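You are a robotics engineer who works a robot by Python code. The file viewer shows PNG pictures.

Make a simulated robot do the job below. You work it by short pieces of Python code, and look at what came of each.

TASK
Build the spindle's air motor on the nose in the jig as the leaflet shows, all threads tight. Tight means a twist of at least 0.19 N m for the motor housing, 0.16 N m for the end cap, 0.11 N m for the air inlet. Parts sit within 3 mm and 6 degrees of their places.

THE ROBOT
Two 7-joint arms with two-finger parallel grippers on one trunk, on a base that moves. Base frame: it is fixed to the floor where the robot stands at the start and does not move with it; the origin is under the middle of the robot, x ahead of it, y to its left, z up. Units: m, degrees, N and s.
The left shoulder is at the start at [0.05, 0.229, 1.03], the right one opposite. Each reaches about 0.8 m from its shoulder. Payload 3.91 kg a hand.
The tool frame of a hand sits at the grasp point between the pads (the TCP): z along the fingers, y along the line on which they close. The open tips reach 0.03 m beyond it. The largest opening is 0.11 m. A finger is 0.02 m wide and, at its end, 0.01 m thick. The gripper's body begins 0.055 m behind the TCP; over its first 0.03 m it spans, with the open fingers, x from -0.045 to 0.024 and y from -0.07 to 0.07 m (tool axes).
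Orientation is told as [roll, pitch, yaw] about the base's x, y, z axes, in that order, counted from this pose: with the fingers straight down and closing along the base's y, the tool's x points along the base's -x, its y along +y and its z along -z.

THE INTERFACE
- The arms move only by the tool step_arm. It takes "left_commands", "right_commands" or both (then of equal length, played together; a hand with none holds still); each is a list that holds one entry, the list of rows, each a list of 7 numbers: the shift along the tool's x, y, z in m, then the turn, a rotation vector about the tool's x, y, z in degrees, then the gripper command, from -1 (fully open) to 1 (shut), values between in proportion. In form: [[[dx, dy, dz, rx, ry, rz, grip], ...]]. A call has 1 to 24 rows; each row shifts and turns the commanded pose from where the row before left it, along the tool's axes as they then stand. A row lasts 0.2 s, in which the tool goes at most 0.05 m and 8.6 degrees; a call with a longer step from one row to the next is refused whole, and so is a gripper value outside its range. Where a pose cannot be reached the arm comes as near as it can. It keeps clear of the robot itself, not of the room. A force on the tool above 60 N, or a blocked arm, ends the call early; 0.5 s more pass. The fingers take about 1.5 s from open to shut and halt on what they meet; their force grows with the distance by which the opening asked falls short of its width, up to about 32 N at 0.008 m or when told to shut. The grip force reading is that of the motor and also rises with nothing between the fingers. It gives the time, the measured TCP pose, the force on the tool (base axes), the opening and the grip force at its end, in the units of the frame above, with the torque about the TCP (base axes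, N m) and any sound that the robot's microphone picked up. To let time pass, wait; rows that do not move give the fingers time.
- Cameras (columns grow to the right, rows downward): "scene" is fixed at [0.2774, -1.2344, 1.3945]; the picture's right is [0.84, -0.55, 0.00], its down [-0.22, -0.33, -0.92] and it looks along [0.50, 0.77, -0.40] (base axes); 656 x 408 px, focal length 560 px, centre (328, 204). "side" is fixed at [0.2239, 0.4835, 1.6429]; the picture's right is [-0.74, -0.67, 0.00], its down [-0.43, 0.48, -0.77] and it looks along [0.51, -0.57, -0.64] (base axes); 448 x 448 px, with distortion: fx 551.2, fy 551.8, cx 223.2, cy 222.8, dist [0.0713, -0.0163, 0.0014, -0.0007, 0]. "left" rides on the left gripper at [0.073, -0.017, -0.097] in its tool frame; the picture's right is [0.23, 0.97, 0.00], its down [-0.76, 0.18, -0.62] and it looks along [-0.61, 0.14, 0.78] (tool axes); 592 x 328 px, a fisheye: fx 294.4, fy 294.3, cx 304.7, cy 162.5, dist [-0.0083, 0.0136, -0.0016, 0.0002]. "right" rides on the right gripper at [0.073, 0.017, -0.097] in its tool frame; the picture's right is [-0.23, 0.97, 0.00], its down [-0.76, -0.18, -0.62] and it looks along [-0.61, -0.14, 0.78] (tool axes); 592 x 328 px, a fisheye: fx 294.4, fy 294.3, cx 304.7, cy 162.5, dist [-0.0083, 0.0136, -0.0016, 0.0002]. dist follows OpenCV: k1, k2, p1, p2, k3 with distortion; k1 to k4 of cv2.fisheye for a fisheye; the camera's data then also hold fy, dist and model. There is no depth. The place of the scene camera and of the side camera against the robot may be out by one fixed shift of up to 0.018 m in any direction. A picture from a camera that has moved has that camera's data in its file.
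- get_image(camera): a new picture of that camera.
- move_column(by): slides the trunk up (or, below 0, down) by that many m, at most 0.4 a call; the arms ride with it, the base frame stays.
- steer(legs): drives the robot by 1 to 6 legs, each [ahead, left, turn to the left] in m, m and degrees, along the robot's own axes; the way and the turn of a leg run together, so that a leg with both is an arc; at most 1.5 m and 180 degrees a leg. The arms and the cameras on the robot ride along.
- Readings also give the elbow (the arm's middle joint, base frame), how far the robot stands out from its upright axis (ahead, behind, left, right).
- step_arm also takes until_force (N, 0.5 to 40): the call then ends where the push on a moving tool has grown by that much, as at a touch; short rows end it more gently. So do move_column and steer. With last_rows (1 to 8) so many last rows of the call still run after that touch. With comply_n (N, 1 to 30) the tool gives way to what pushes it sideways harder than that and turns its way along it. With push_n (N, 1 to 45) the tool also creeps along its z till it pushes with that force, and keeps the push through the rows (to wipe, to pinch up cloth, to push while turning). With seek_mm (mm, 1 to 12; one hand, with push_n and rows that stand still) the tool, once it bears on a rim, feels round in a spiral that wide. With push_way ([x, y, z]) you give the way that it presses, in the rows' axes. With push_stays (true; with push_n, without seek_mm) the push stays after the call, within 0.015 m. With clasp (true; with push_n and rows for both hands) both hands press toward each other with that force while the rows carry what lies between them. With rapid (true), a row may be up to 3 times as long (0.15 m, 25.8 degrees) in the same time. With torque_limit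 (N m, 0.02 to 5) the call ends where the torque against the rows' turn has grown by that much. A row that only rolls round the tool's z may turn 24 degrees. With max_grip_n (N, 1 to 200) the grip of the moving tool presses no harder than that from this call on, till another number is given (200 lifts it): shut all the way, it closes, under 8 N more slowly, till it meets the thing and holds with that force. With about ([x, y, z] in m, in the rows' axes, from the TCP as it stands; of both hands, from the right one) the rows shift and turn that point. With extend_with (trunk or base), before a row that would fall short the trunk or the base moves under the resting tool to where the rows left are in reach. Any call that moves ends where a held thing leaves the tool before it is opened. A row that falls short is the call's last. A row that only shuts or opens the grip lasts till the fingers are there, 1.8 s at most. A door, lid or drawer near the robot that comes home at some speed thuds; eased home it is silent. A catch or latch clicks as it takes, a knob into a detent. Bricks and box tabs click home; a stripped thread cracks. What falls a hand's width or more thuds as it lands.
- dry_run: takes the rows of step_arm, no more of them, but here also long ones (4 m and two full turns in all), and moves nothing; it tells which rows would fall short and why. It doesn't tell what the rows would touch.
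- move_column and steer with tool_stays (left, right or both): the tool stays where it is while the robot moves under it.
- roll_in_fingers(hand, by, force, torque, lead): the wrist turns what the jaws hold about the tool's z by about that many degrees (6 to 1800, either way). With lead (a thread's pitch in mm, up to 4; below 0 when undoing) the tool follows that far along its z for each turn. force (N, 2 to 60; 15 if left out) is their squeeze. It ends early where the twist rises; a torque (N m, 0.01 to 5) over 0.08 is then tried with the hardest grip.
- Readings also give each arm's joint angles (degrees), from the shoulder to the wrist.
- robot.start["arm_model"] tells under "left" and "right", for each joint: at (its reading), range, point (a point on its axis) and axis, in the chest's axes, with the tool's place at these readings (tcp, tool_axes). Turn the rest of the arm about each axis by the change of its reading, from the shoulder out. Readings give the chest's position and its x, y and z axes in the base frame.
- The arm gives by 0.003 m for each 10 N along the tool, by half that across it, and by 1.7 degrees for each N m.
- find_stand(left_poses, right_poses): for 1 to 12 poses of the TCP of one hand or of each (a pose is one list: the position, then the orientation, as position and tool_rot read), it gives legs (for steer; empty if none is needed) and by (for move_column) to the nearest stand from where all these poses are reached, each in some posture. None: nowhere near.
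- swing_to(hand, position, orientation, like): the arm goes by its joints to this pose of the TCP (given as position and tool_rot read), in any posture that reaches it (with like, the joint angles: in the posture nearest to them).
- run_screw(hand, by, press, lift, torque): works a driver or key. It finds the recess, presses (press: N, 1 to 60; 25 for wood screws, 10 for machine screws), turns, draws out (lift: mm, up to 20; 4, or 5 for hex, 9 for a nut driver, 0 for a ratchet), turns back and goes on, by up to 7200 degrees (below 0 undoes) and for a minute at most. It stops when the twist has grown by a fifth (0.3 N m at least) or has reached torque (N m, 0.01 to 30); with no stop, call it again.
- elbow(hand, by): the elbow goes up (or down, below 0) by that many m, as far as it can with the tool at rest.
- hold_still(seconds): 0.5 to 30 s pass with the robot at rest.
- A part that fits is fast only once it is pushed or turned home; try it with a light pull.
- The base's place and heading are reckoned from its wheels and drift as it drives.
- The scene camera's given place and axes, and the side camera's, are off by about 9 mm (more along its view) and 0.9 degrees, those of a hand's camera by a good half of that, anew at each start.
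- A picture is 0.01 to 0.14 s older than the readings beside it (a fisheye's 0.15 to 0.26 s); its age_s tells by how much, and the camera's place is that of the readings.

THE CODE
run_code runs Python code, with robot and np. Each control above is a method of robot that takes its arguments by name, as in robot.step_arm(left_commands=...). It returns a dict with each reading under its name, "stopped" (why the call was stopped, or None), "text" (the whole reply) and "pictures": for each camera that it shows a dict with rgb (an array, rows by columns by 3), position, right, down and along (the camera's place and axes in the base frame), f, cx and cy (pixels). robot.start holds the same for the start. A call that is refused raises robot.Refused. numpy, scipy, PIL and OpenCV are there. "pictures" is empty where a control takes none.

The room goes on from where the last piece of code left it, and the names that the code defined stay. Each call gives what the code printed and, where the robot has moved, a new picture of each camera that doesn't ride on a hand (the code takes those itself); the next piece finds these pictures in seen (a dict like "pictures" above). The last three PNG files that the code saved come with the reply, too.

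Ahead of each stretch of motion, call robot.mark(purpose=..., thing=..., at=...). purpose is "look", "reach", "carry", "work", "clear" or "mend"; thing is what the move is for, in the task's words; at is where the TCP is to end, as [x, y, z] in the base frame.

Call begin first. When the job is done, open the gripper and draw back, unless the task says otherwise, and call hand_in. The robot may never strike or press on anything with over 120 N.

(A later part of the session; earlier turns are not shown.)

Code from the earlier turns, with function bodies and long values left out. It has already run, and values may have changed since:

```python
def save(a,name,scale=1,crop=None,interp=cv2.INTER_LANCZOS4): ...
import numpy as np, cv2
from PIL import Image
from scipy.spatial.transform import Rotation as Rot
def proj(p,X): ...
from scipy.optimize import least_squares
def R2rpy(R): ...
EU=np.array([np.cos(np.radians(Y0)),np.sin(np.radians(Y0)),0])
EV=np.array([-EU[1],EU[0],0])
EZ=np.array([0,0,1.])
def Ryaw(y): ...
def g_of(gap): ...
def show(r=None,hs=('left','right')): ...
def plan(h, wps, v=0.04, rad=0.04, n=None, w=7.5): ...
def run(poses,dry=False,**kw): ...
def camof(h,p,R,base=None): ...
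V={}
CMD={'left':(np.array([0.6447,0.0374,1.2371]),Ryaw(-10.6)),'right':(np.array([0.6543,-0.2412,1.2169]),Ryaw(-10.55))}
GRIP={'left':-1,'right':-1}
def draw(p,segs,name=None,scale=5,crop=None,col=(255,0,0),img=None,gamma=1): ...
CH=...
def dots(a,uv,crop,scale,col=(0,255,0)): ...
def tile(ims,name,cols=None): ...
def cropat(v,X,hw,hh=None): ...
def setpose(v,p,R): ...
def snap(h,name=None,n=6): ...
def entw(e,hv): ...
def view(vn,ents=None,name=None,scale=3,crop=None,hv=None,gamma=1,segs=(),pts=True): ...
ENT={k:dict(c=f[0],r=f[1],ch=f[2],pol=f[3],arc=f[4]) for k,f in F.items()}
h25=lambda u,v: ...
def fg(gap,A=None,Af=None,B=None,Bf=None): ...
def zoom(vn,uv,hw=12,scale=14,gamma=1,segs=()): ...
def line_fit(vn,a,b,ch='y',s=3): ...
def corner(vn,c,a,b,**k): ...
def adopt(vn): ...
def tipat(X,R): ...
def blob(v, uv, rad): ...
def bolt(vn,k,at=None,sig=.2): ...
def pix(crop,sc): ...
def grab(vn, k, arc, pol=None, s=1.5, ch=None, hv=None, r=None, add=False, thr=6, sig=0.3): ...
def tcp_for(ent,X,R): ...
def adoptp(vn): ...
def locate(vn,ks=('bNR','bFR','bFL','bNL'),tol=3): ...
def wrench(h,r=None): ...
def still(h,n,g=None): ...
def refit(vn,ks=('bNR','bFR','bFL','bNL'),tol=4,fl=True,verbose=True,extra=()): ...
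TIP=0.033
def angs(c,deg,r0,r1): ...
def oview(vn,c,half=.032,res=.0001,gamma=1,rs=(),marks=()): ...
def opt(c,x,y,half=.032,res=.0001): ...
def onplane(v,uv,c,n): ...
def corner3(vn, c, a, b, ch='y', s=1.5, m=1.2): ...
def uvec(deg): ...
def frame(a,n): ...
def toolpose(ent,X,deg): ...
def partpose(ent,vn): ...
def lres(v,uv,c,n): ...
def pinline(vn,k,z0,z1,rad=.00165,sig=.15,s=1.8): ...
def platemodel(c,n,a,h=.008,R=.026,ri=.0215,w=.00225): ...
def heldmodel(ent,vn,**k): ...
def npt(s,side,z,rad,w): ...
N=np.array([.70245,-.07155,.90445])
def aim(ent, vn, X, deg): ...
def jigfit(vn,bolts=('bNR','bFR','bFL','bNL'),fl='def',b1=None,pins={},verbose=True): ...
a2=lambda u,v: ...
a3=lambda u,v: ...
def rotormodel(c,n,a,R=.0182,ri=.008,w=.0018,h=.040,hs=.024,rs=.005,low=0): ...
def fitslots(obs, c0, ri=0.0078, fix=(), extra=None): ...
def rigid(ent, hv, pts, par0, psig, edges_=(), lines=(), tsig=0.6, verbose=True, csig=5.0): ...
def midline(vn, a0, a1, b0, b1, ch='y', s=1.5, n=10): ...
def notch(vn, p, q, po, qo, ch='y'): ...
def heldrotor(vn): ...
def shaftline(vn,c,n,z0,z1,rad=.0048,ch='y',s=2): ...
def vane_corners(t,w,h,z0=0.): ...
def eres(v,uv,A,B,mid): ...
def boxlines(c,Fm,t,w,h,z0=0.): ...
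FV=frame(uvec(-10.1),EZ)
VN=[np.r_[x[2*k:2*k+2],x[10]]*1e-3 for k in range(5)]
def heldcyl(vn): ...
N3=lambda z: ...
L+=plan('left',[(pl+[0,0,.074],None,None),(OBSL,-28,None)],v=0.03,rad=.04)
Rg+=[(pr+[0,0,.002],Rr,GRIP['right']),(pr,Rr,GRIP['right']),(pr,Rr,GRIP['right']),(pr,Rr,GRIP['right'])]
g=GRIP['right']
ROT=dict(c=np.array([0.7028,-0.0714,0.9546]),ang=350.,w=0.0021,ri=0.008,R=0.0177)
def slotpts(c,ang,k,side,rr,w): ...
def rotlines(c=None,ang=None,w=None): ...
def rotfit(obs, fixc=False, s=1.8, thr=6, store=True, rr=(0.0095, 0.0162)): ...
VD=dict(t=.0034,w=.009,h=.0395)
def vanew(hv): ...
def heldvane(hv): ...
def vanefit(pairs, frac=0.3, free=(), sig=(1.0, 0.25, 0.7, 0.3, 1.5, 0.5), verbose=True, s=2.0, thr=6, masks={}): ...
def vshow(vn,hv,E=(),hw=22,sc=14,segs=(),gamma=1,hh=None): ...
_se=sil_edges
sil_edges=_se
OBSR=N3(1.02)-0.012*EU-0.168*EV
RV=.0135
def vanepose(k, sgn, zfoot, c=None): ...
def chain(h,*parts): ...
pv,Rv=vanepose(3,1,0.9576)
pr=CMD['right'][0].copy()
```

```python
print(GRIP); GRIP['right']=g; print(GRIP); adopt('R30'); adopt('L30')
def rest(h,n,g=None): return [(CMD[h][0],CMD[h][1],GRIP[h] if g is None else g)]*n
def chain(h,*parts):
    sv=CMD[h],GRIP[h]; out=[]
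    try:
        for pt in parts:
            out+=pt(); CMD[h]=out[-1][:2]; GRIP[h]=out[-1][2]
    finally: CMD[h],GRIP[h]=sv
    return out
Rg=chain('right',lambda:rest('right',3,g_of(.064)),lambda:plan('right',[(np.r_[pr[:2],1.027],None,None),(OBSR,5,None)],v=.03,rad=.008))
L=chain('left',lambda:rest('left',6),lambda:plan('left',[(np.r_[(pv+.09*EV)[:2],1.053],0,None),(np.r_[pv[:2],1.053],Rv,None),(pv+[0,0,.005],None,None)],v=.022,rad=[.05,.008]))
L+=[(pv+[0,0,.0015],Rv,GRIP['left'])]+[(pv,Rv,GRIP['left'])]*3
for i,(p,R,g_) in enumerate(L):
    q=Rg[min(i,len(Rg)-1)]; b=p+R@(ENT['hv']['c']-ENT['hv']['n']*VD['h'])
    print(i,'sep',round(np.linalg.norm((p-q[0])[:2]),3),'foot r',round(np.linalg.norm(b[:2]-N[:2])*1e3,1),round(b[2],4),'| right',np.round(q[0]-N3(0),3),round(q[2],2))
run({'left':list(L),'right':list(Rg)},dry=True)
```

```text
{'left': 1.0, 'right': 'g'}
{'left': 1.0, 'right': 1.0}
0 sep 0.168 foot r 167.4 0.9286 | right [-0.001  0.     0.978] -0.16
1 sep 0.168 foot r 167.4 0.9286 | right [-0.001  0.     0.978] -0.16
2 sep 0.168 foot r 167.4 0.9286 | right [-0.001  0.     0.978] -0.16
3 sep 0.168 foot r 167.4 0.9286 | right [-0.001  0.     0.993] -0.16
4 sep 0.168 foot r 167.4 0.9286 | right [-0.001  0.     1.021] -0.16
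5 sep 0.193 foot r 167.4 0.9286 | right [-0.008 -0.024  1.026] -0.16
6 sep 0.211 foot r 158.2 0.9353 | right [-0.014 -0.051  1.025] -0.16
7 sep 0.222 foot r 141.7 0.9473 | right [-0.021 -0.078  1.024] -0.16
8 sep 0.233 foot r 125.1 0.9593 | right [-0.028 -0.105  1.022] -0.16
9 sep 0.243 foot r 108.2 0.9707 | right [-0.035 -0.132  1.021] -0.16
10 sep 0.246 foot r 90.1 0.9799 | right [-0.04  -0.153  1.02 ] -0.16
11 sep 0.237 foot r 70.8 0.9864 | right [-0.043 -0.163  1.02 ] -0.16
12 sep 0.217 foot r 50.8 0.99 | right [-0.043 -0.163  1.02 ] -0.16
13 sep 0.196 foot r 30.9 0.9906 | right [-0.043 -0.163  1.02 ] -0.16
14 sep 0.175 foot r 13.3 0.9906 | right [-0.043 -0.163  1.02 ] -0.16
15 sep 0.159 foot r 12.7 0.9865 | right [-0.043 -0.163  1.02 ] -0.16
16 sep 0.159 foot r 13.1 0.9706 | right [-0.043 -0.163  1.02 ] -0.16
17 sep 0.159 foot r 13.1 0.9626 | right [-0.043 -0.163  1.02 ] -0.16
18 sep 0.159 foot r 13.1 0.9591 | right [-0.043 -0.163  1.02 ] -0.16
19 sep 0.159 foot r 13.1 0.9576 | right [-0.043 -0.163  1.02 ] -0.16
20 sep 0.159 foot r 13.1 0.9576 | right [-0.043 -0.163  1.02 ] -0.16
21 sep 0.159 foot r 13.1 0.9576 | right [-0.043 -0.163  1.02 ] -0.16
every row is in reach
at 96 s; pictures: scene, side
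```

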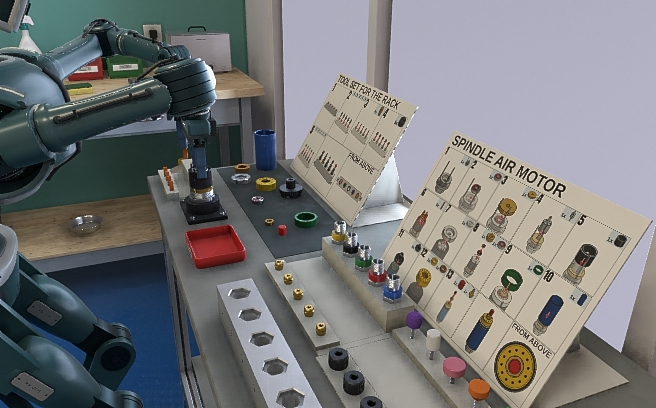

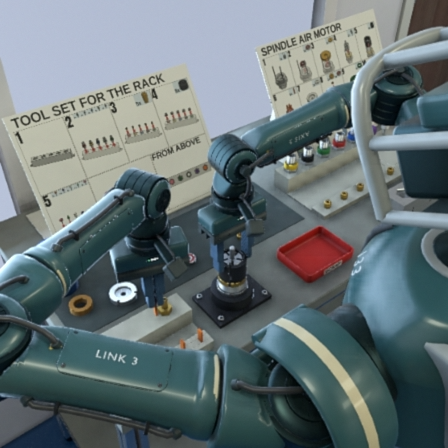

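```python
OBSR=N3(1.02)-0.010*EU-0.178*EV
Rg=chain('right',lambda:rest('right',3,g_of(.064)),lambda:plan('right',[(np.r_[pr[:2],1.027],None,None),(OBSR,5,None)],v=.03,rad=.008))
def settle(h,p,R,dz=(.0015,0,0,0)): return [(p+[0,0,z],R,GRIP[h]) for z in dz]
ou=uvec(ROT['ang']+72*3)
L=chain('left',lambda:rest('left',6),lambda:plan('left',[(np.r_[(pv+.09*EV)[:2],1.053],0,None),(np.r_[(pv+.002*ou)[:2],1.053],Rv,None),(pv+[0,0,.005],None,None)],v=.022,rad=[.05,.008]))+settle('left',pv,Rv)
robot.mark(purpose='carry',thing='vane',at=[float(x) for x in pv])
r=run({'left':list(L),'right':list(Rg)}); show()
l=snap('left','L31'); r=snap('right','R31')
jigfit('R31',('bNR','bFR','bNL'),None,None,{})
save(draw(l,heldvane('L31')+rotlines(),None,2.5),'t1.png',1); save(draw(r,heldvane('L31')+rotlines(),None,6,(400,20,592,200)),'t2.png',1)
```

```text
t 101.0 stopped: None {"left joints allow a turn about the tool's z of": [290.0, -90.0], "right joints allow a turn about the tool's z of": [310.0, -50.0]}
  left [ 0.6884 -0.0809  1.0204] [-0.2, 1.7, 25.3] err mm [-0.4 -2.4  0.3] deg [-0.07  0.06 -0.06] F [-0.5, -0.3, 0.4] T [0.01, -0.01, 0.0] gap 0.0033 17.1 q [ 116   19 -104  103  114  -79  115] {'left_mean force': [-0.27, -0.21, -0.3]}
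  right [ 0.6579 -0.2452  1.0214] [0.2, 0.0, 4.7] err mm [-2.  -0.5  1.4] deg [ 0.2   0.02 -0.3 ] F [-1.2, 0.0, -0.1] T [0.0, 0.02, 0.0] gap 0.0646 0.1 q [ 109   43  -96  115  -75   90 -124] {'right_mean force': [-0.22, 0.13, 0.14]}
resid {}
  view R31 [ 0.53 -0.18 -0.42] [-0.11 -0.04 -0.04] vs cmd [-1.35 -0.3   0.63] [ 0.05 -0.06 -0.34]
at 101 s; pictures: scene, side, t1.png, t2.png
```

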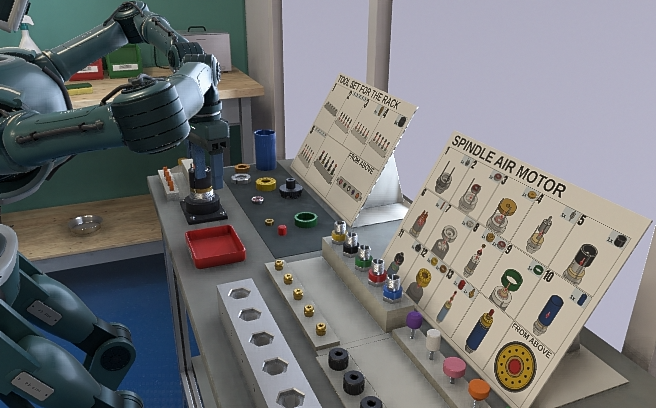

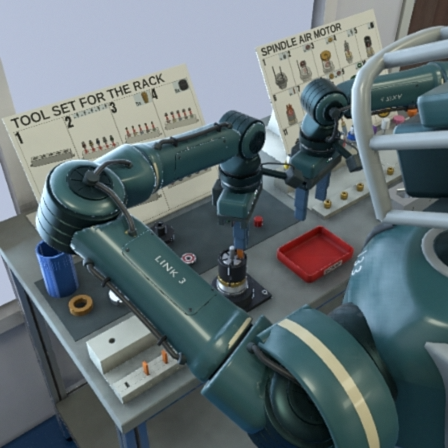

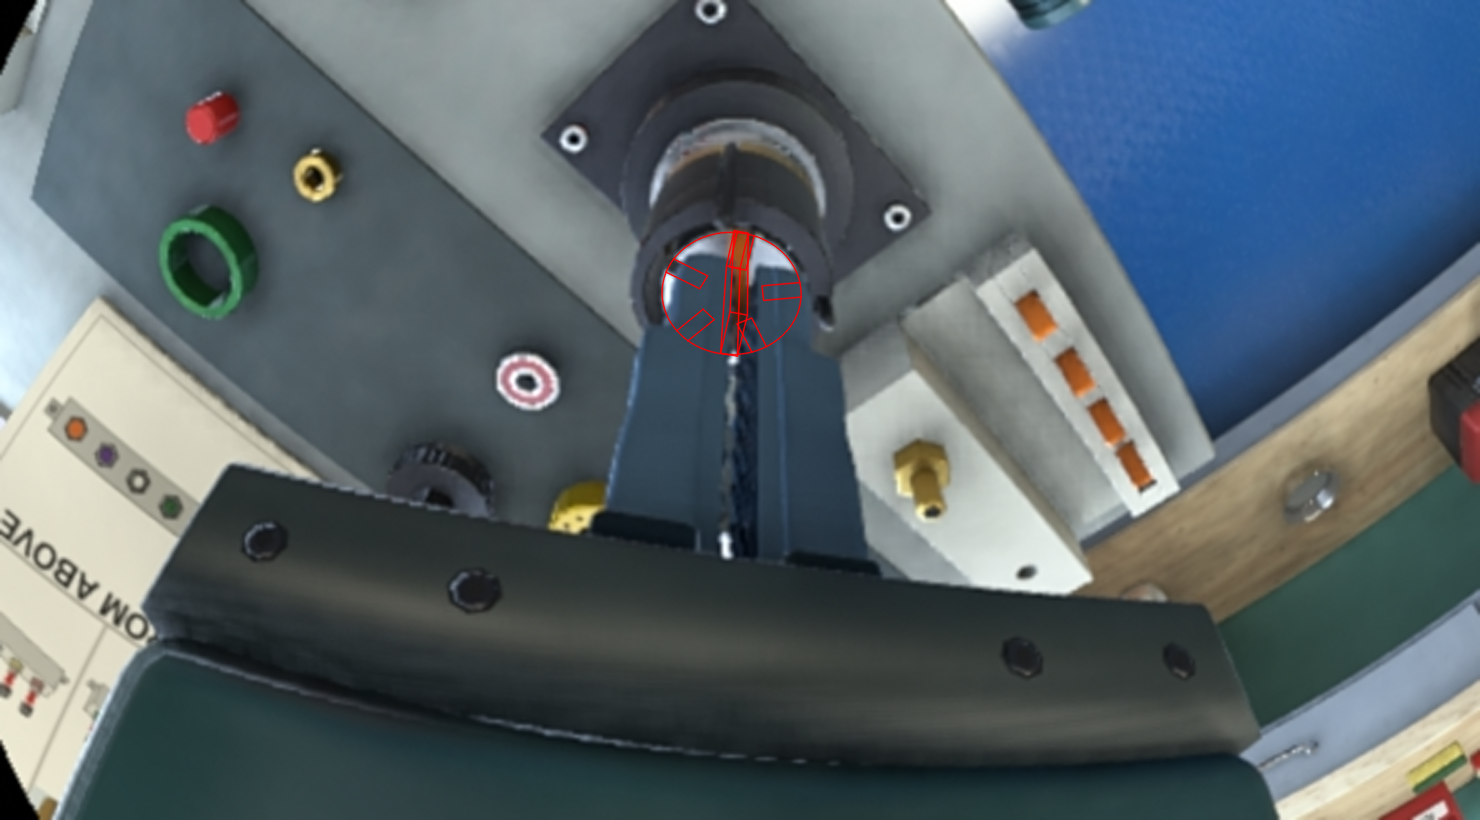

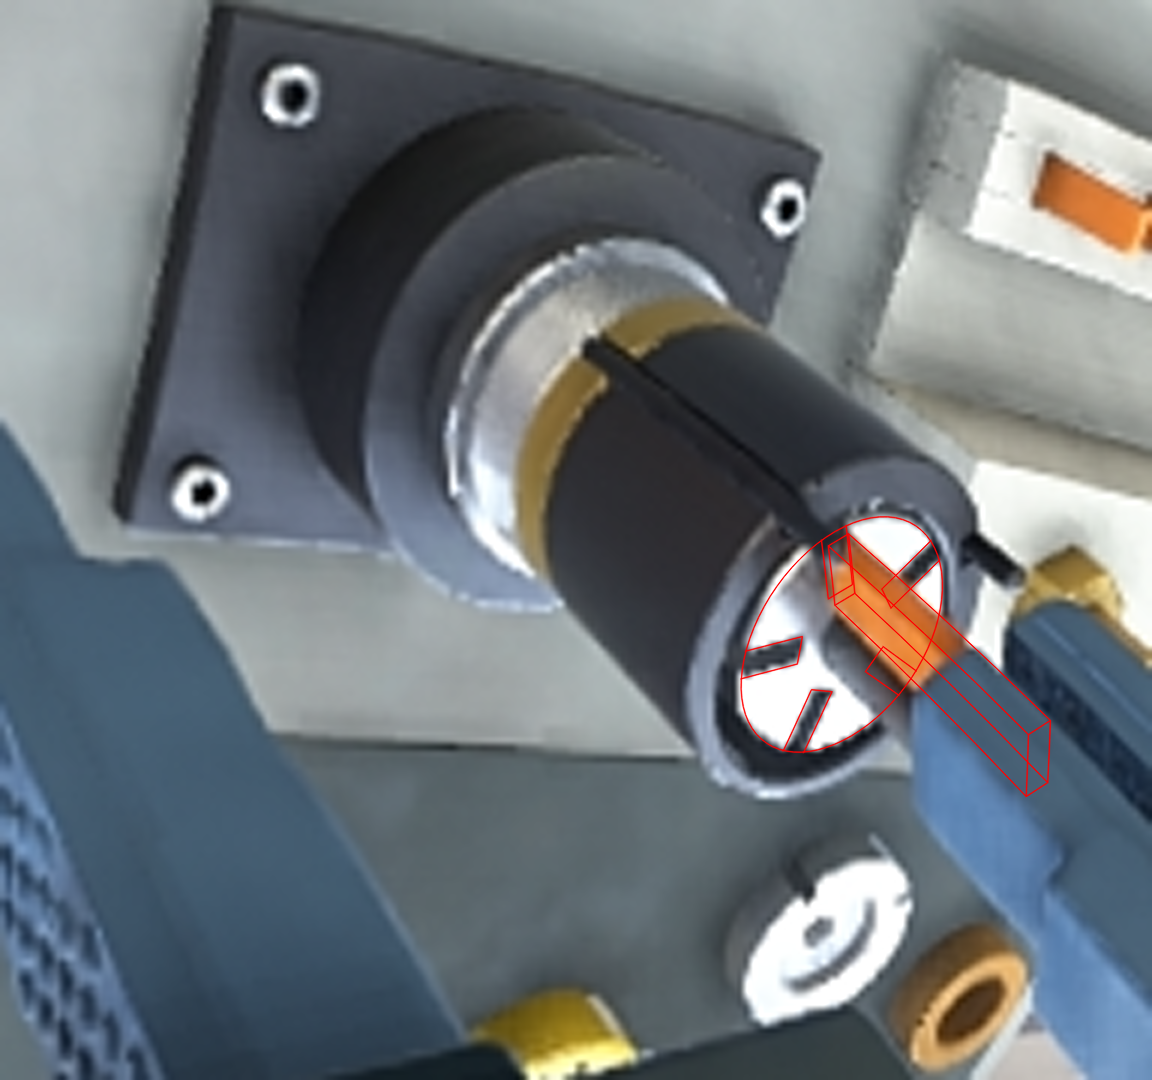

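```python
jigfit('L31',('bNR','bFR','bNL'),None,None,{})
c,ang,w,Er=rotfit({'R31':[0,2,4]})
E=vanefit([('L29','L29'),('L31','L31'),('R31','L31'),('R30','L30')],frac={'L29':.6,'L31':.6,'R31':.35,'R30':.45},s=2,sig=(.7,.25,.7,.3,1.,.4))
def vanerr(hv,k,c=None):
    cw,Fm=vanew(hv); f=cw-Fm[:,2]*VD['h']; a=ROT['ang']+72*k; d=f-(ROT['c'] if c is None else c)
    print('foot: r %.2f side %.2f above %.2f mm; yaw err %.2f; lean out %.2f side %.2f deg'%(d@uvec(a)*1e3,d@uvec(a+90)*1e3,d[2]*1e3,(np.degrees(np.arctan2(Fm[1,0],Fm[0,0]))-a+90)%180-90,np.degrees(Fm[:,2]@uvec(a)),np.degrees(Fm[:,2]@uvec(a+90))))
vanerr('L31',3); vanerr('L31',3,c)
a=vshow('L31','L31',E,segs=rotlines(),hw=30,sc=15); b=vshow('R31','L31',E,segs=rotlines(c),hw=30,sc=15)
tile([a,b],'t1.png'); save(np.array(Image.open('t1.png')),'t1.png',1)
cw,Fm=vanew('L31'); tile([draw(V[n],[],None,15,cropat(V[n],cw-Fm[:,2]*VD['h']*.85,30)) for n in('L31','R31')],'t2.png'); save(np.array(Image.open('t2.png')),'t2.png',1)
```

```text
resid {}
  view L31 [ 0.28  0.06 -0.16] [-0.   -0.03  0.02] vs cmd [ 0.1  -1.56 -0.14] [-0.03  0.02  0.03]
rotor [702.71 -71.13 954.6 ] ang 349.51 w 1.9 n 42 rms 0.09
vane top [-3.34  0.3  23.18] foot [-4.09  0.32 62.68] dx [-0.45  0.1   0.3   0.14 -0.53 -0.7 ] sd [0.32 0.15 0.12 0.24 0.55 0.71] res [('L29', -0.13), ('L29', -0.25), ('L29', -0.09), ('L31', 0.41), ('L31', 0.15), ('L31', 0.33), ('R31', -0.31), ('R31', 0.48), ('R31', 0.46), ('R30', 0.3), ('R30', 0.13), ('R30', 0.29)]
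foot: r 14.04 side 1.53 above 2.54 mm; yaw err -0.42; lean out -0.57 side -0.16 deg
foot: r 14.03 side 1.95 above 2.54 mm; yaw err -0.42; lean out -0.57 side -0.16 deg
at 101 s; pictures: t1.png, t2.png
```

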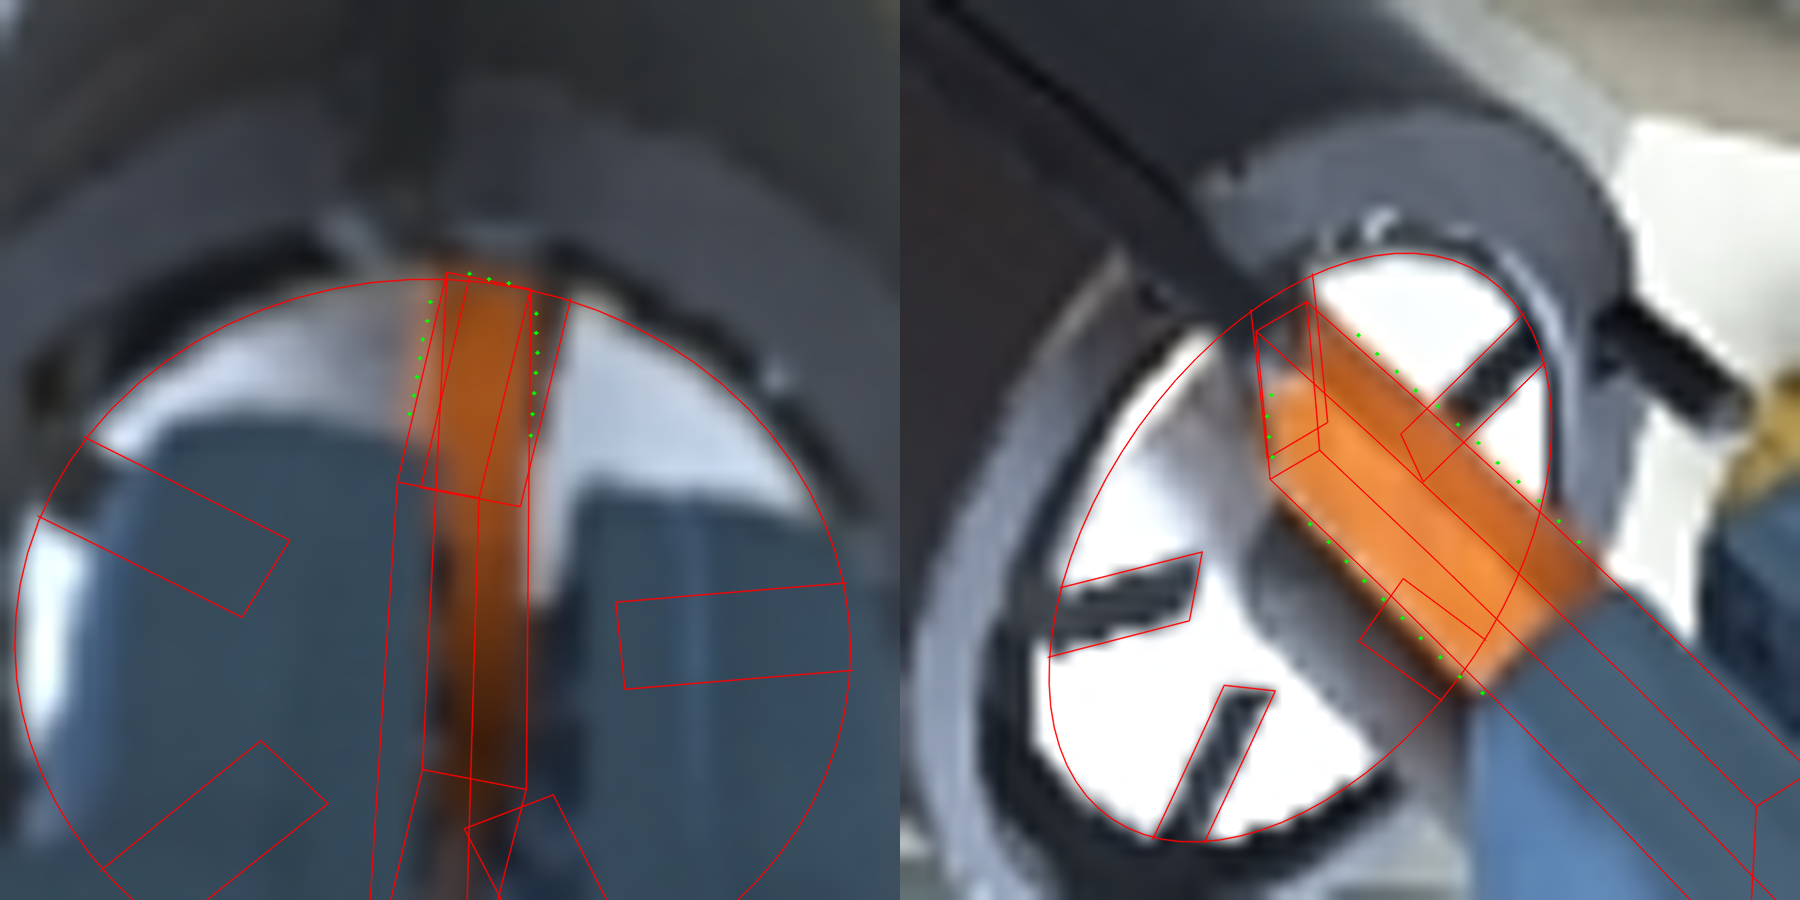

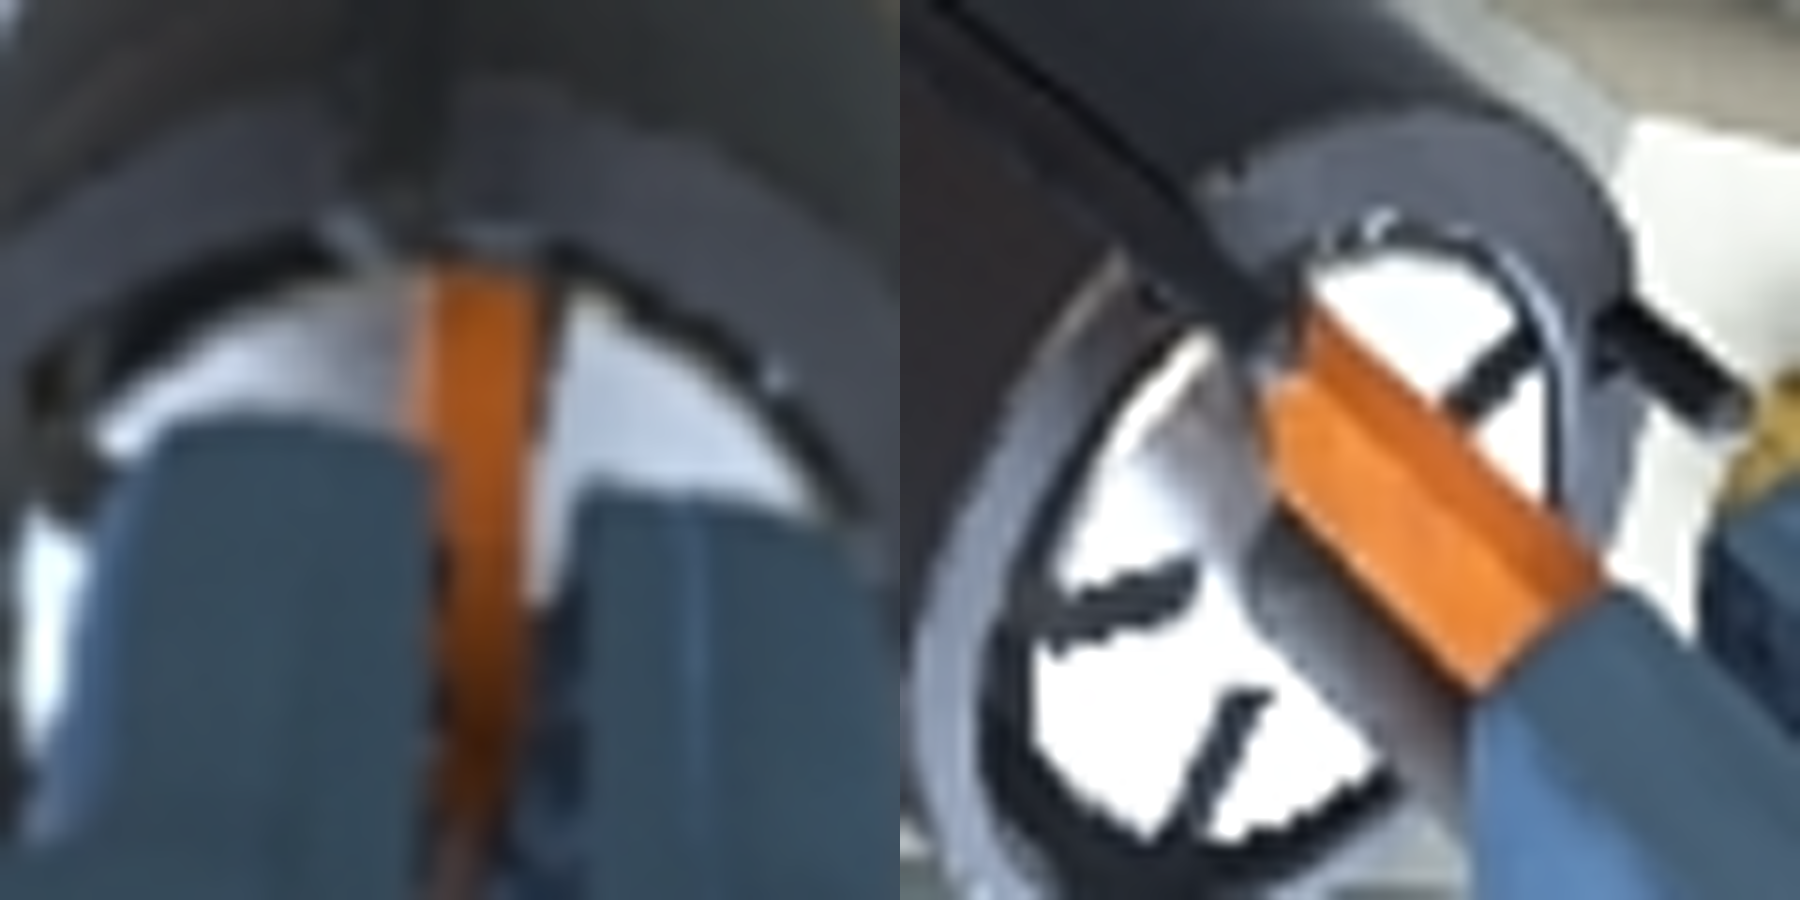

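```python
ROT['c']=np.array([0.7028,-0.0714,0.9546]); ROT['R']=.018; ROT['ang']=349.65
adopt('L31'); pv,Rv=vanepose(3,1,0.9558)
print((pv-CMD['left'][0])*1e3,Rot.from_matrix(Rv@CMD['left'][1].T).as_rotvec(degrees=True))
r=run({'left':settle('left',pv,Rv,(.0005,0,0))}); show(hs=['left'])
def vcheck(n,k,bl,ks,fr=.35,fit=False):
    ln,rn='L%d'%n,'R%d'%n; snap('left',ln); snap('right',rn)
    jigfit(ln,bl,None,None,{}); jigfit(rn,('bNR','bFR','bNL'),None,None,{})
    c,ang,w,Er=rotfit({rn:ks},store=False)
    sv=dict(ENT['hv']); E=vanefit([(ln,ln),(rn,ln)],frac={ln:.6,rn:fr},s=2,sig=(.7,.25,.7,.3,1.,.4)); vanerr(ln,k,c)
    if not fit: ENT['hv']=sv; vanerr(ln,k)
    cw,Fm=vanew(ln); ims=[vshow(ln,ln,E,segs=rotlines(),hw=28,sc=11),vshow(rn,ln,E,segs=rotlines(c,ang),hw=28,sc=11)]+[draw(V[n_],[],None,11,cropat(V[n_],cw-Fm[:,2]*VD['h']*.85,28)) for n_ in(ln,rn)]
    tile(ims,'t1.png',2); save(np.array(Image.open('t1.png')),'t1.png',1); return c,ang
vcheck(32,3,('bNR','bFR','bNL'),[0,2,4])
```

```text
[-0.7252  1.2332 -1.3682] [ 0.3939 -0.4393  0.5614]
t 101.7 stopped: None {"left joints allow a turn about the tool's z of": [290.0, -90.0]}
  left [ 0.6873 -0.0788  1.0199] [-0.3, 0.9, 25.8] err mm [-0.8 -0.   1.4] deg [-0.17 -0.29 -0.15] F [0.0, 1.0, 0.3] T [-0.02, -0.03, 0.0] gap 0.0033 16.8 q [ 116   19 -105  104  114  -79  116] {}
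resid {}
  view L32 [ 0.23 -0.35 -0.53] [-0.06 -0.03  0.03] vs cmd [-0.18 -0.17  0.3 ] [-0.23 -0.29 -0.07]
resid {}
  view R32 [ 0.53 -0.23 -0.31] [-0.12 -0.05 -0.03] vs cmd [-1.3  -0.35  0.74] [ 0.05 -0.07 -0.33]
rotor [702.79 -71.03 954.6 ] ang 349.41 w 1.89 n 41 rms 0.08
vane top [-2.99  0.21 22.68] foot [-3.86  0.04 62.17] dx [ 0.35 -0.09 -0.51  0.26  0.17 -1.25] sd [0.39 0.18 0.18 0.28 0.61 0.84] res [('L32', 0.07), ('L32', -0.02), ('L32', 0.04), ('R32', 0.07), ('R32', -0.05), ('R32', 0.34), ('R32', 0.23)]
foot: r 13.94 side 1.06 above 2.02 mm; yaw err -1.32; lean out 0.33 side -0.60 deg
foot: r 13.56 side 0.45 above 1.51 mm; yaw err -0.07; lean out 0.16 side -0.34 deg
at 102 s; pictures: scene, side, t1.png
```

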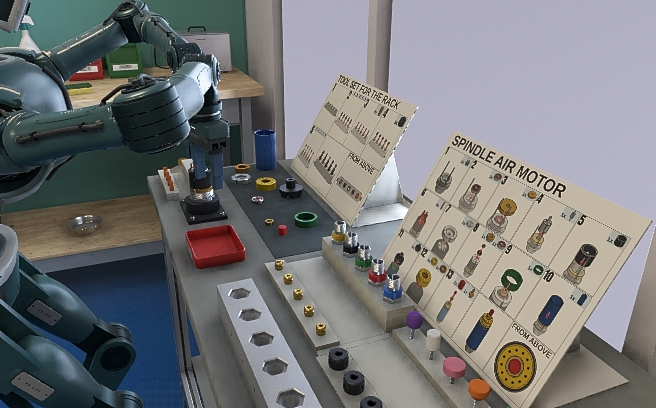

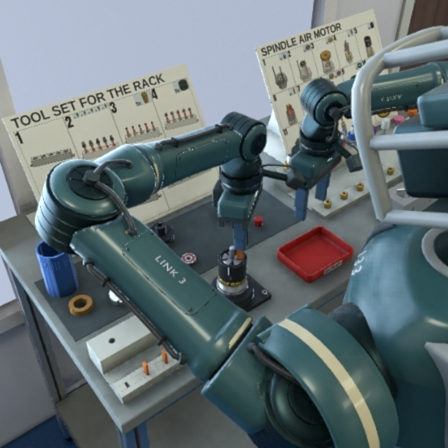

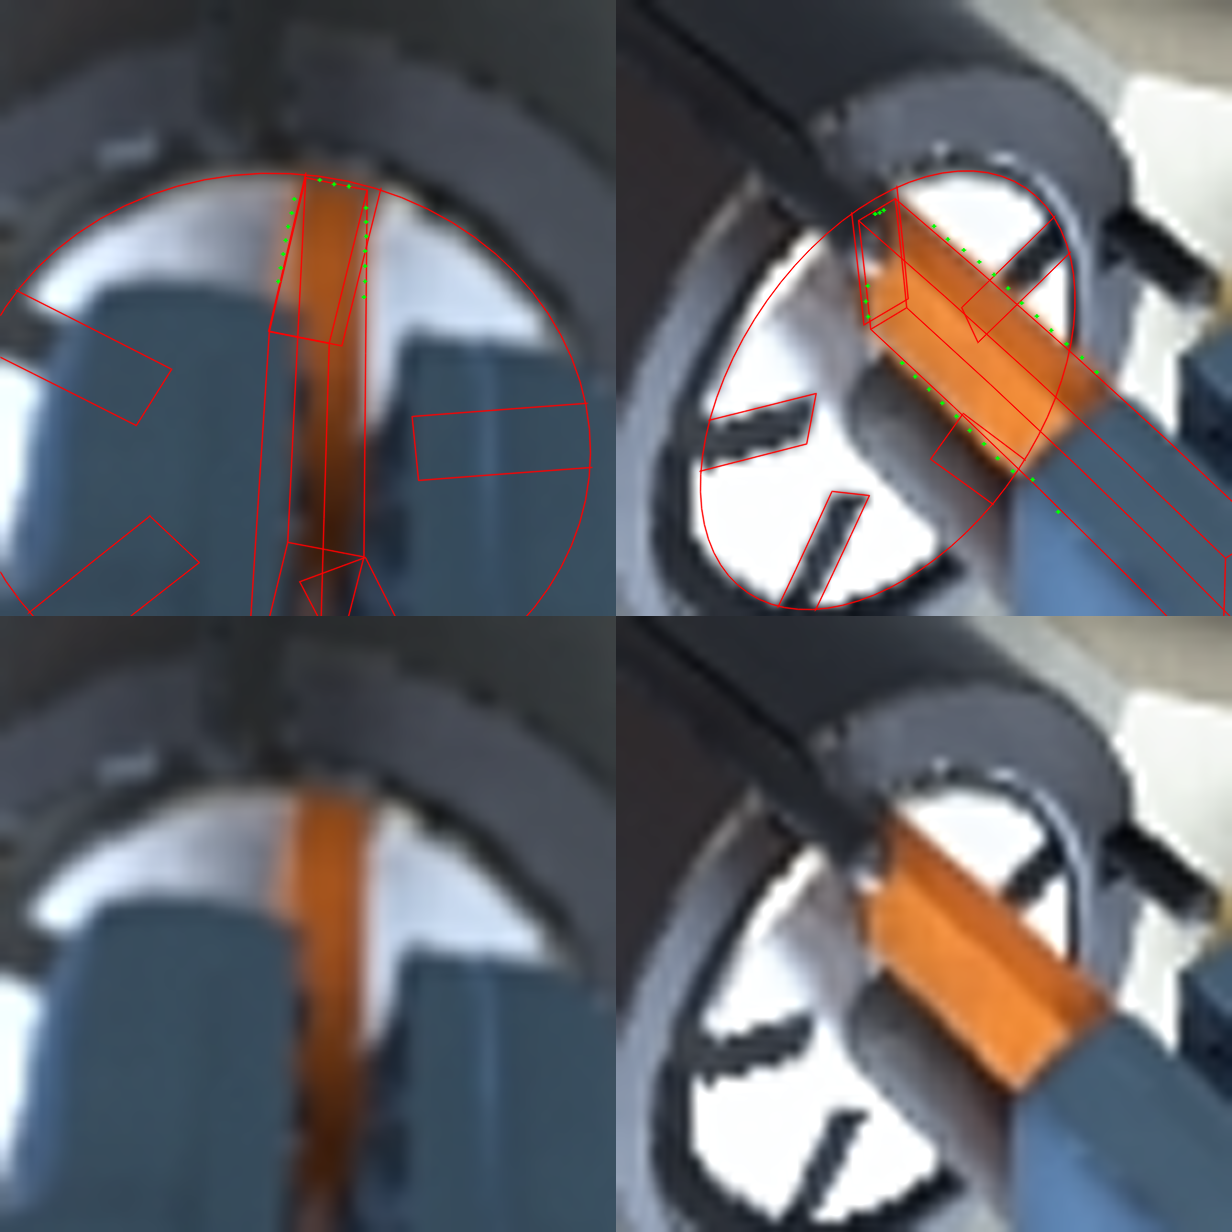

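```python
def vinsert(k,sgn,ztip,side=0.,dr=0.,F=2.):
    p,R=vanepose(k,sgn,0.9556); a=ROT['ang']+72*k; p=p+side*uvec(a+90)+dr*uvec(a); ze=ztip+TIP
    zs=[p[2],p[2]-.0008,p[2]-.0025,p[2]-.0055]; n=int(np.ceil((zs[-1]-ze)/.0049)); zs+=list(np.linspace(zs[-1],ze,n+1)[1:])+[ze]
    robot.mark(purpose='carry',thing='vane',at=[float(p[0]),float(p[1]),float(ze)])
    return run({'left':[(np.r_[p[:2],z],R,GRIP['left']) for z in zs]},until_force=F)
adopt('L32'); r=vinsert(3,1,0.9655,side=-.0002); show(hs=['left'])
def vlook(n,k,bl):
    ln,rn='L%d'%n,'R%d'%n; snap('left',ln); snap('right',rn)
    jigfit(ln,bl,None,None,{}); jigfit(rn,('bNR','bFR','bNL'),None,None,{}); vanerr(ln,k)
    X=ROT['c']+[0,0,.005]; tile([draw(V[n_],sg,None,8,cropat(V[n_],X,42)) for sg in(heldvane(ln)+rotlines(),[]) for n_ in(ln,rn)],'t1.png',2); save(np.array(Image.open('t1.png')),'t1.png',1)
vlook(33,3,('bNR','bFR','bNL'))
```

```text
t 103.5 stopped: None {"left joints allow a turn about the tool's z of": [290.0, -90.0]}
  left [ 0.6874 -0.0774  0.997 ] [0.1, 1.2, 25.7] err mm [-0.7  1.2 -1.5] deg [ 0.06  0.15 -0.25] F [0.4, 1.0, 0.2] T [0.03, 0.0, 0.0] gap 0.0033 16.7 q [ 114   18 -106  104  112  -77  116] {}
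resid {'L33:bFR': 0.4}
  view L33 [ 0.48 -0.46  0.96] [-0.03 -0.05 -0.03] vs cmd [ 0.86  0.87 -0.01] [-0.01  0.12 -0.18]
resid {}
  view R33 [ 0.53 -0.23 -0.31] [-0.12 -0.05 -0.03] vs cmd [-1.3  -0.35  0.73] [ 0.05 -0.07 -0.33]
foot: r 12.47 side -0.65 above -18.86 mm; yaw err -0.18; lean out -0.11 side 0.04 deg
at 104 s; pictures: scene, side, t1.png
```

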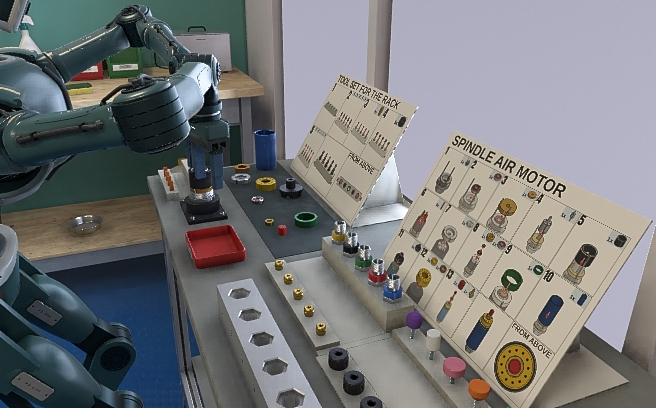

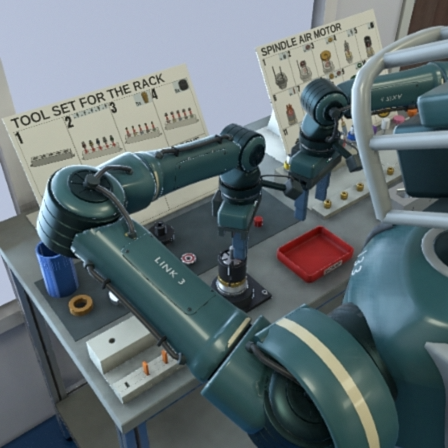

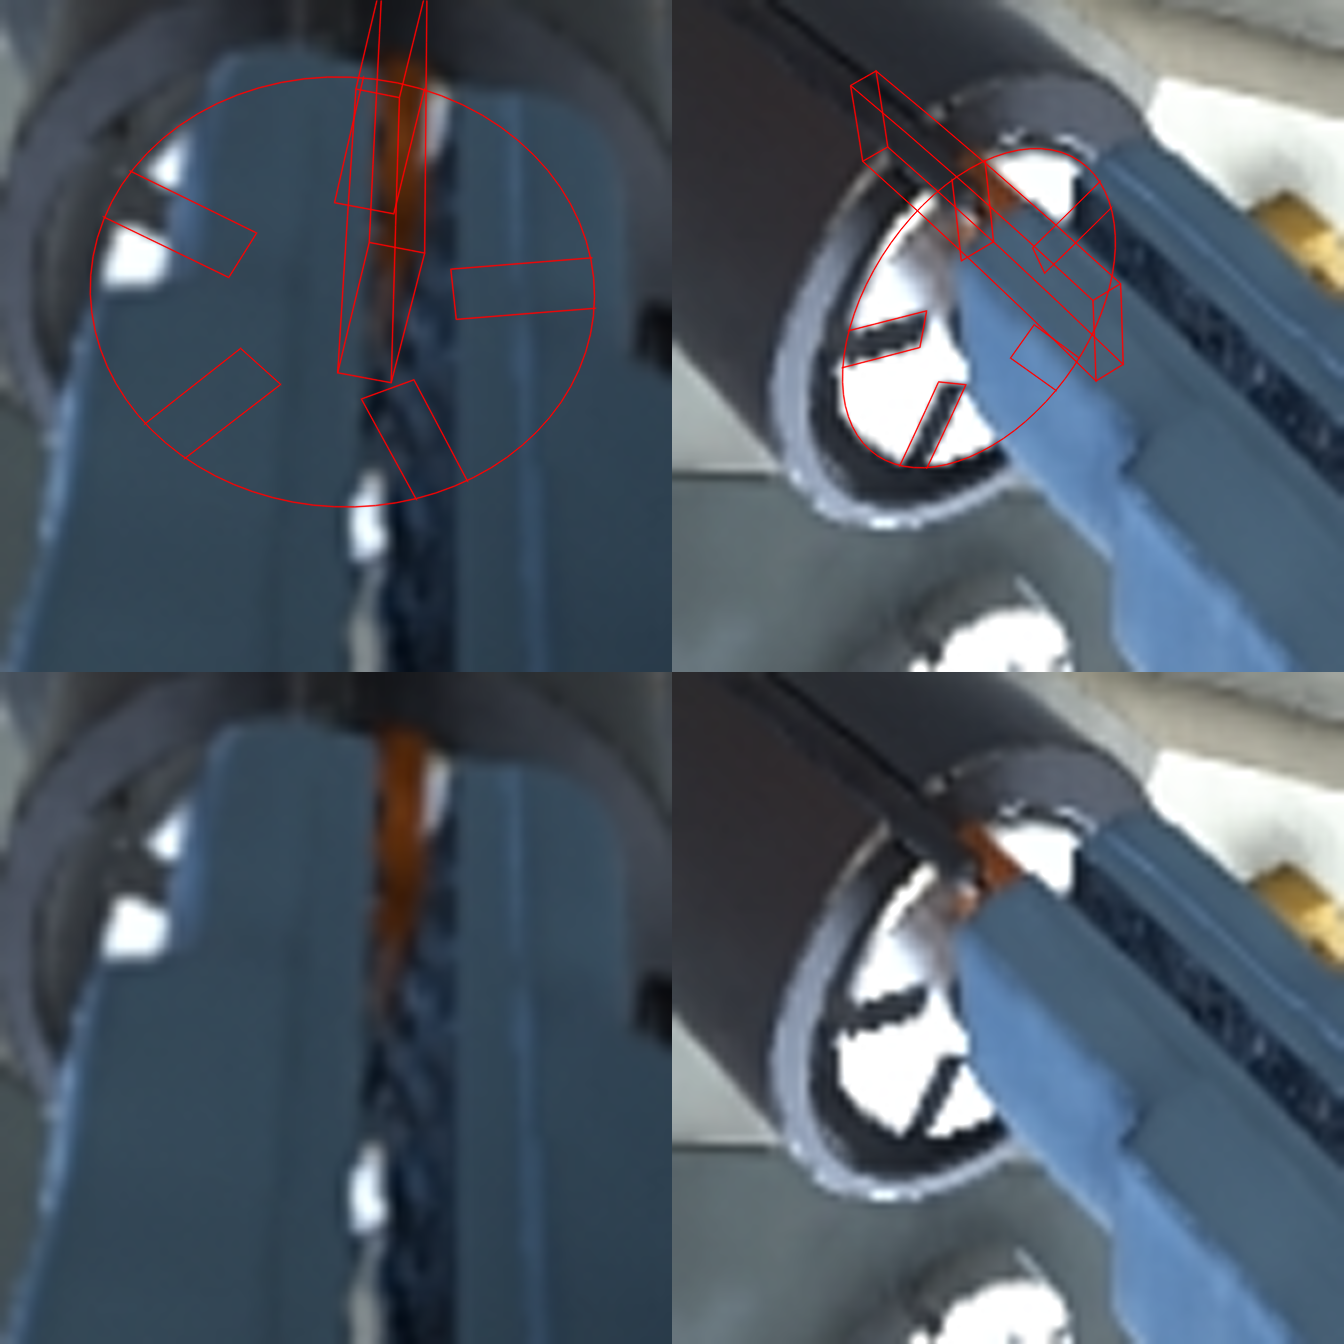

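```python
robot.mark(purpose='clear',thing='vane',at=[float(x) for x in CMD['left'][0]])
r=run({'left':rest('left',2,g_of(.015))}); show(hs=['left'])
snap('right','R34'); snap('left','L34'); X=ROT['c']+[0,0,.005]
tile([draw(V[n_],[],None,9,cropat(V[n_],X,42)) for n_ in('L34','R34')],'t1.png',2); save(np.array(Image.open('t1.png')),'t1.png',1)
print(VN, FV)
```

```text
t 104.3 stopped: None {"left joints allow a turn about the tool's z of": [290.0, -90.0]}
  left [ 0.6873 -0.0774  0.997 ] [0.0, 1.2, 25.7] err mm [-0.8  1.2 -1.5] deg [-0.03  0.11 -0.25] F [0.4, 0.2, 0.6] T [-0.01, -0.03, 0.03] gap 0.0149 0.1 q [ 114   18 -106  104  112  -77  116] {'left_mean force': [-0.03, 0.0, -0.01]}
[array([0.6935, 0.1913, 0.8918]), array([0.6872, 0.156 , 0.8918]), array([0.6808, 0.1208, 0.8918]), array([0.6744, 0.0856, 0.8918]), array([0.6682, 0.0501, 0.8918])] [[ 0.9845  0.1754  0.    ]
 [-0.1754  0.9845  0.    ]
 [ 0.     -0.      1.    ]]
at 104 s; pictures: scene, side, t1.png
```

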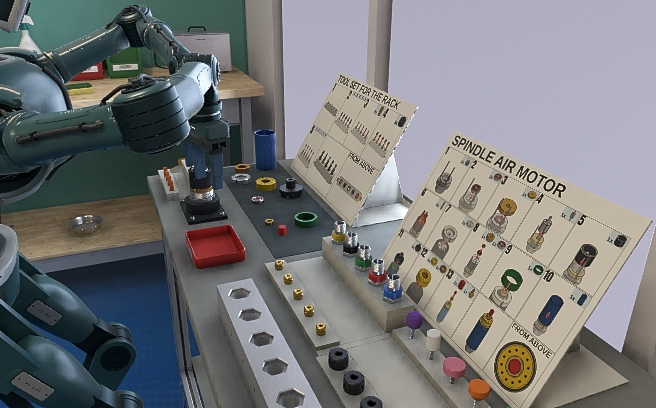

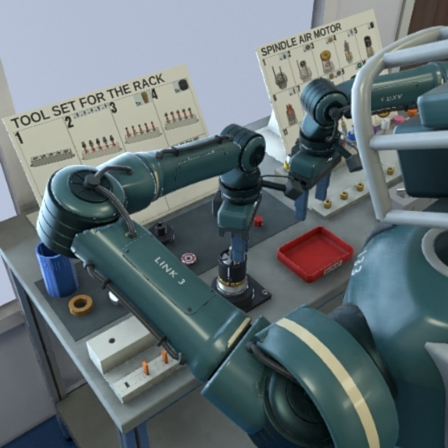

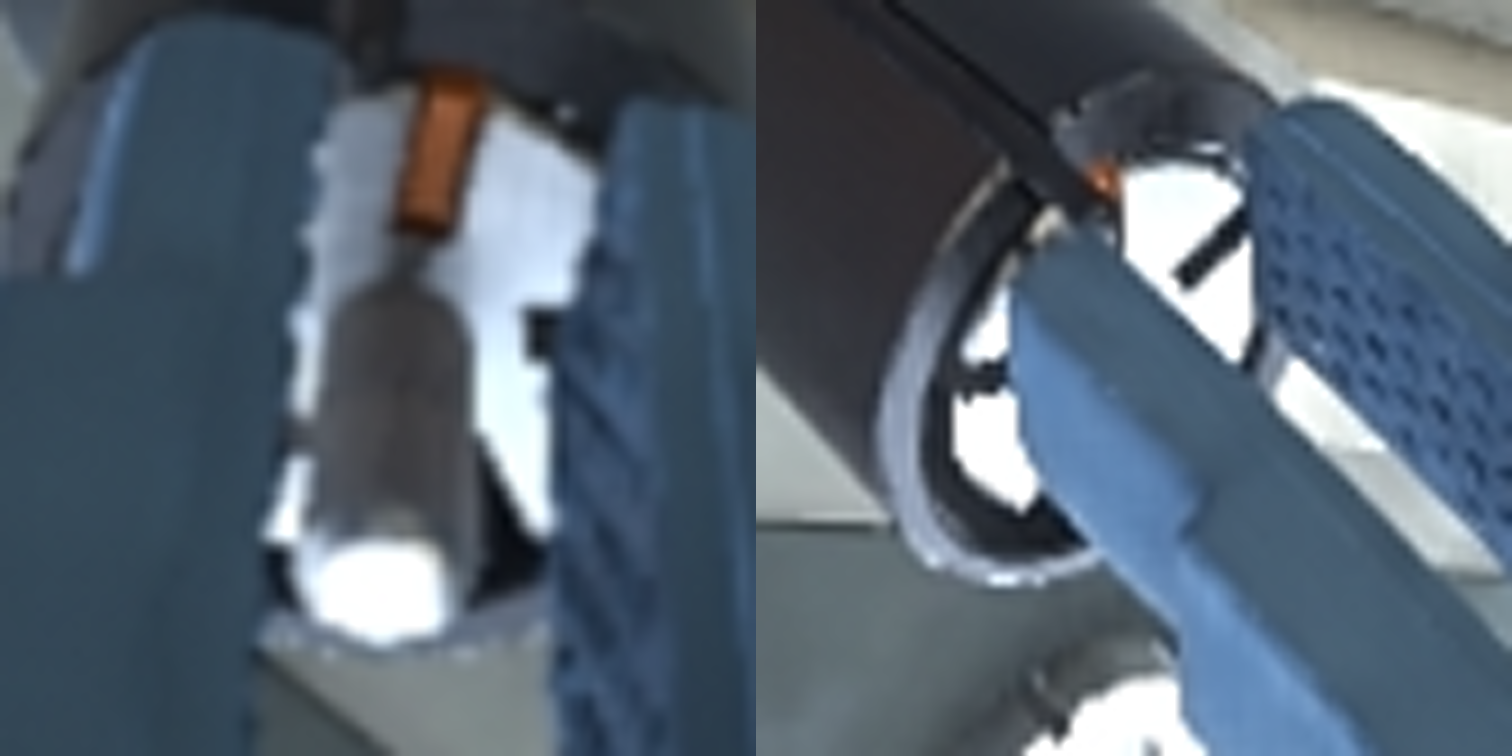

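```python
RK=Ryaw(-10.1)
def vtarget(i,sgn): return VN[i]+sgn*.0036*RK[:,0]+[0,0,.024]
def vreach(i,sgn):
    p=CMD['left'][0]; t=vtarget(i,sgn)
    L=plan('left',[(np.r_[p[:2],1.026],None,None),(np.r_[(t*.45+p*.55)[:2],1.026],None if False else Rot.from_matrix([CMD['left'][1],RK]).mean([.45,.55]).as_matrix(),None),(t+[0,0,.04],RK,None),(t+[0,0,.004],None,None)],v=.032,rad=[.008,.05,.022])
    L+=settle('left',t,RK,(.001,0,0)); return L,t
def vrack(vn,i,js,upd=True):
    # the vanes' places in the rack as this view sees them
    v=V[vn]; out={}
    for j in js:
        c=VN[j].copy()
        for it in range(3):
            E=sil_edges(v,c,FV,VD['t'],VD['w'],.012 if j==i else .02,0.,skip=('bottom',),s=3.5 if it==0 else 1.2)
            def f(x):
                X=vane_corners(VD['t'],VD['w'],.012 if j==i else .02)@FV.T+c+np.r_[x*1e-3,0]
                return np.concatenate([eres(v,uv,X[a],X[b],X.mean(0))/np.sqrt(max(1,len(uv)/2)) for a,b,uv in E]+[x*.02])
            c=c+np.r_[least_squares(f,np.zeros(2),loss='soft_l1',f_scale=.3).x*1e-3,0]
        out[j]=(c,E); print(' vane',j,'seen off by',np.round((c-VN[j])*1e3,2),'in tool',np.round(v['tR'].T@(c-v['tp'])*1e3,2),len(E))
    cr=cropat(v,VN[i],60,35); a=draw(v,sum([boxlines(o[0],FV,VD['t'],VD['w'],.024) for o in out.values()],[]),None,10,cr)
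    for o in out.values():
        for e in o[1]: dots(a,e[2],cr,10)
    save(a,'t1.png',1); return out
adopt('L33'); L,t=vreach(1,1)
for p,R,g_ in L: print(np.round(p,3),round(R2rpy(R)[2]),end=' | ')
robot.mark(purpose='reach',thing='vane',at=[float(x) for x in t])
r=run({'left':L}); show(hs=['left']); snap('left','L35'); snap('right','R35')
o=vrack('L35',1,[1,2,3])
jigfit('R35',('bNR','bFR','bNL'),None,None,{}); c,ang,w,Er=rotfit({'R35':[0,2,4]},store=False)
save(draw(V['R35'],[],None,10,cropat(V['R35'],ROT['c'],42)),'t2.png',1)
```

```text
[ 0.689 -0.078  1.015] 26 | [ 0.689 -0.06   1.026] 22 | [ 0.688 -0.031  1.026] 17 | [ 0.687 -0.002  1.025] 12 | [0.687 0.027 1.02 ] 7 | [0.686 0.054 1.01 ] 3 | [0.685 0.08  0.997] -1 | [0.685 0.106 0.983] -4 | [0.684 0.131 0.97 ] -7 | [0.684 0.152 0.953] -10 | [0.684 0.157 0.931] -10 | [0.684 0.157 0.92 ] -10 | [0.684 0.157 0.917] -10 | [0.684 0.157 0.916] -10 | [0.684 0.157 0.916] -10 | t 107.4 stopped: None {"left joints allow a turn about the tool's z of": [230.0, -100.0]}
  left [0.6814 0.1574 0.9173] [0.1, 0.0, -9.9] err mm [-2.3  0.8  1.5] deg [ 0.1  -0.02  0.2 ] F [0.2, 0.4, -0.3] T [-0.04, -0.02, -0.03] gap 0.0149 0.1 q [ 108   65 -115  130   90  -78   64] {}
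 vane 1 seen off by [-0.    0.19  0.  ] in tool [-6.21 -0.4  24.52] 4
 vane 2 seen off by [0.04 0.06 0.  ] in tool [ -5.92 -36.3   24.43] 4
 vane 3 seen off by [0.09 0.26 0.  ] in tool [ -5.69 -71.9   24.34] 4
resid {}
  view R35 [ 0.63 -0.29 -0.4 ] [-0.11 -0.06 -0.04] vs cmd [-1.25 -0.42  0.7 ] [ 0.05 -0.09 -0.34]
rotor [702.71 -71.05 954.6 ] ang 349.77 w 1.92 n 44 rms 0.08
at 107 s; pictures: scene, side, t1.png, t2.png
```

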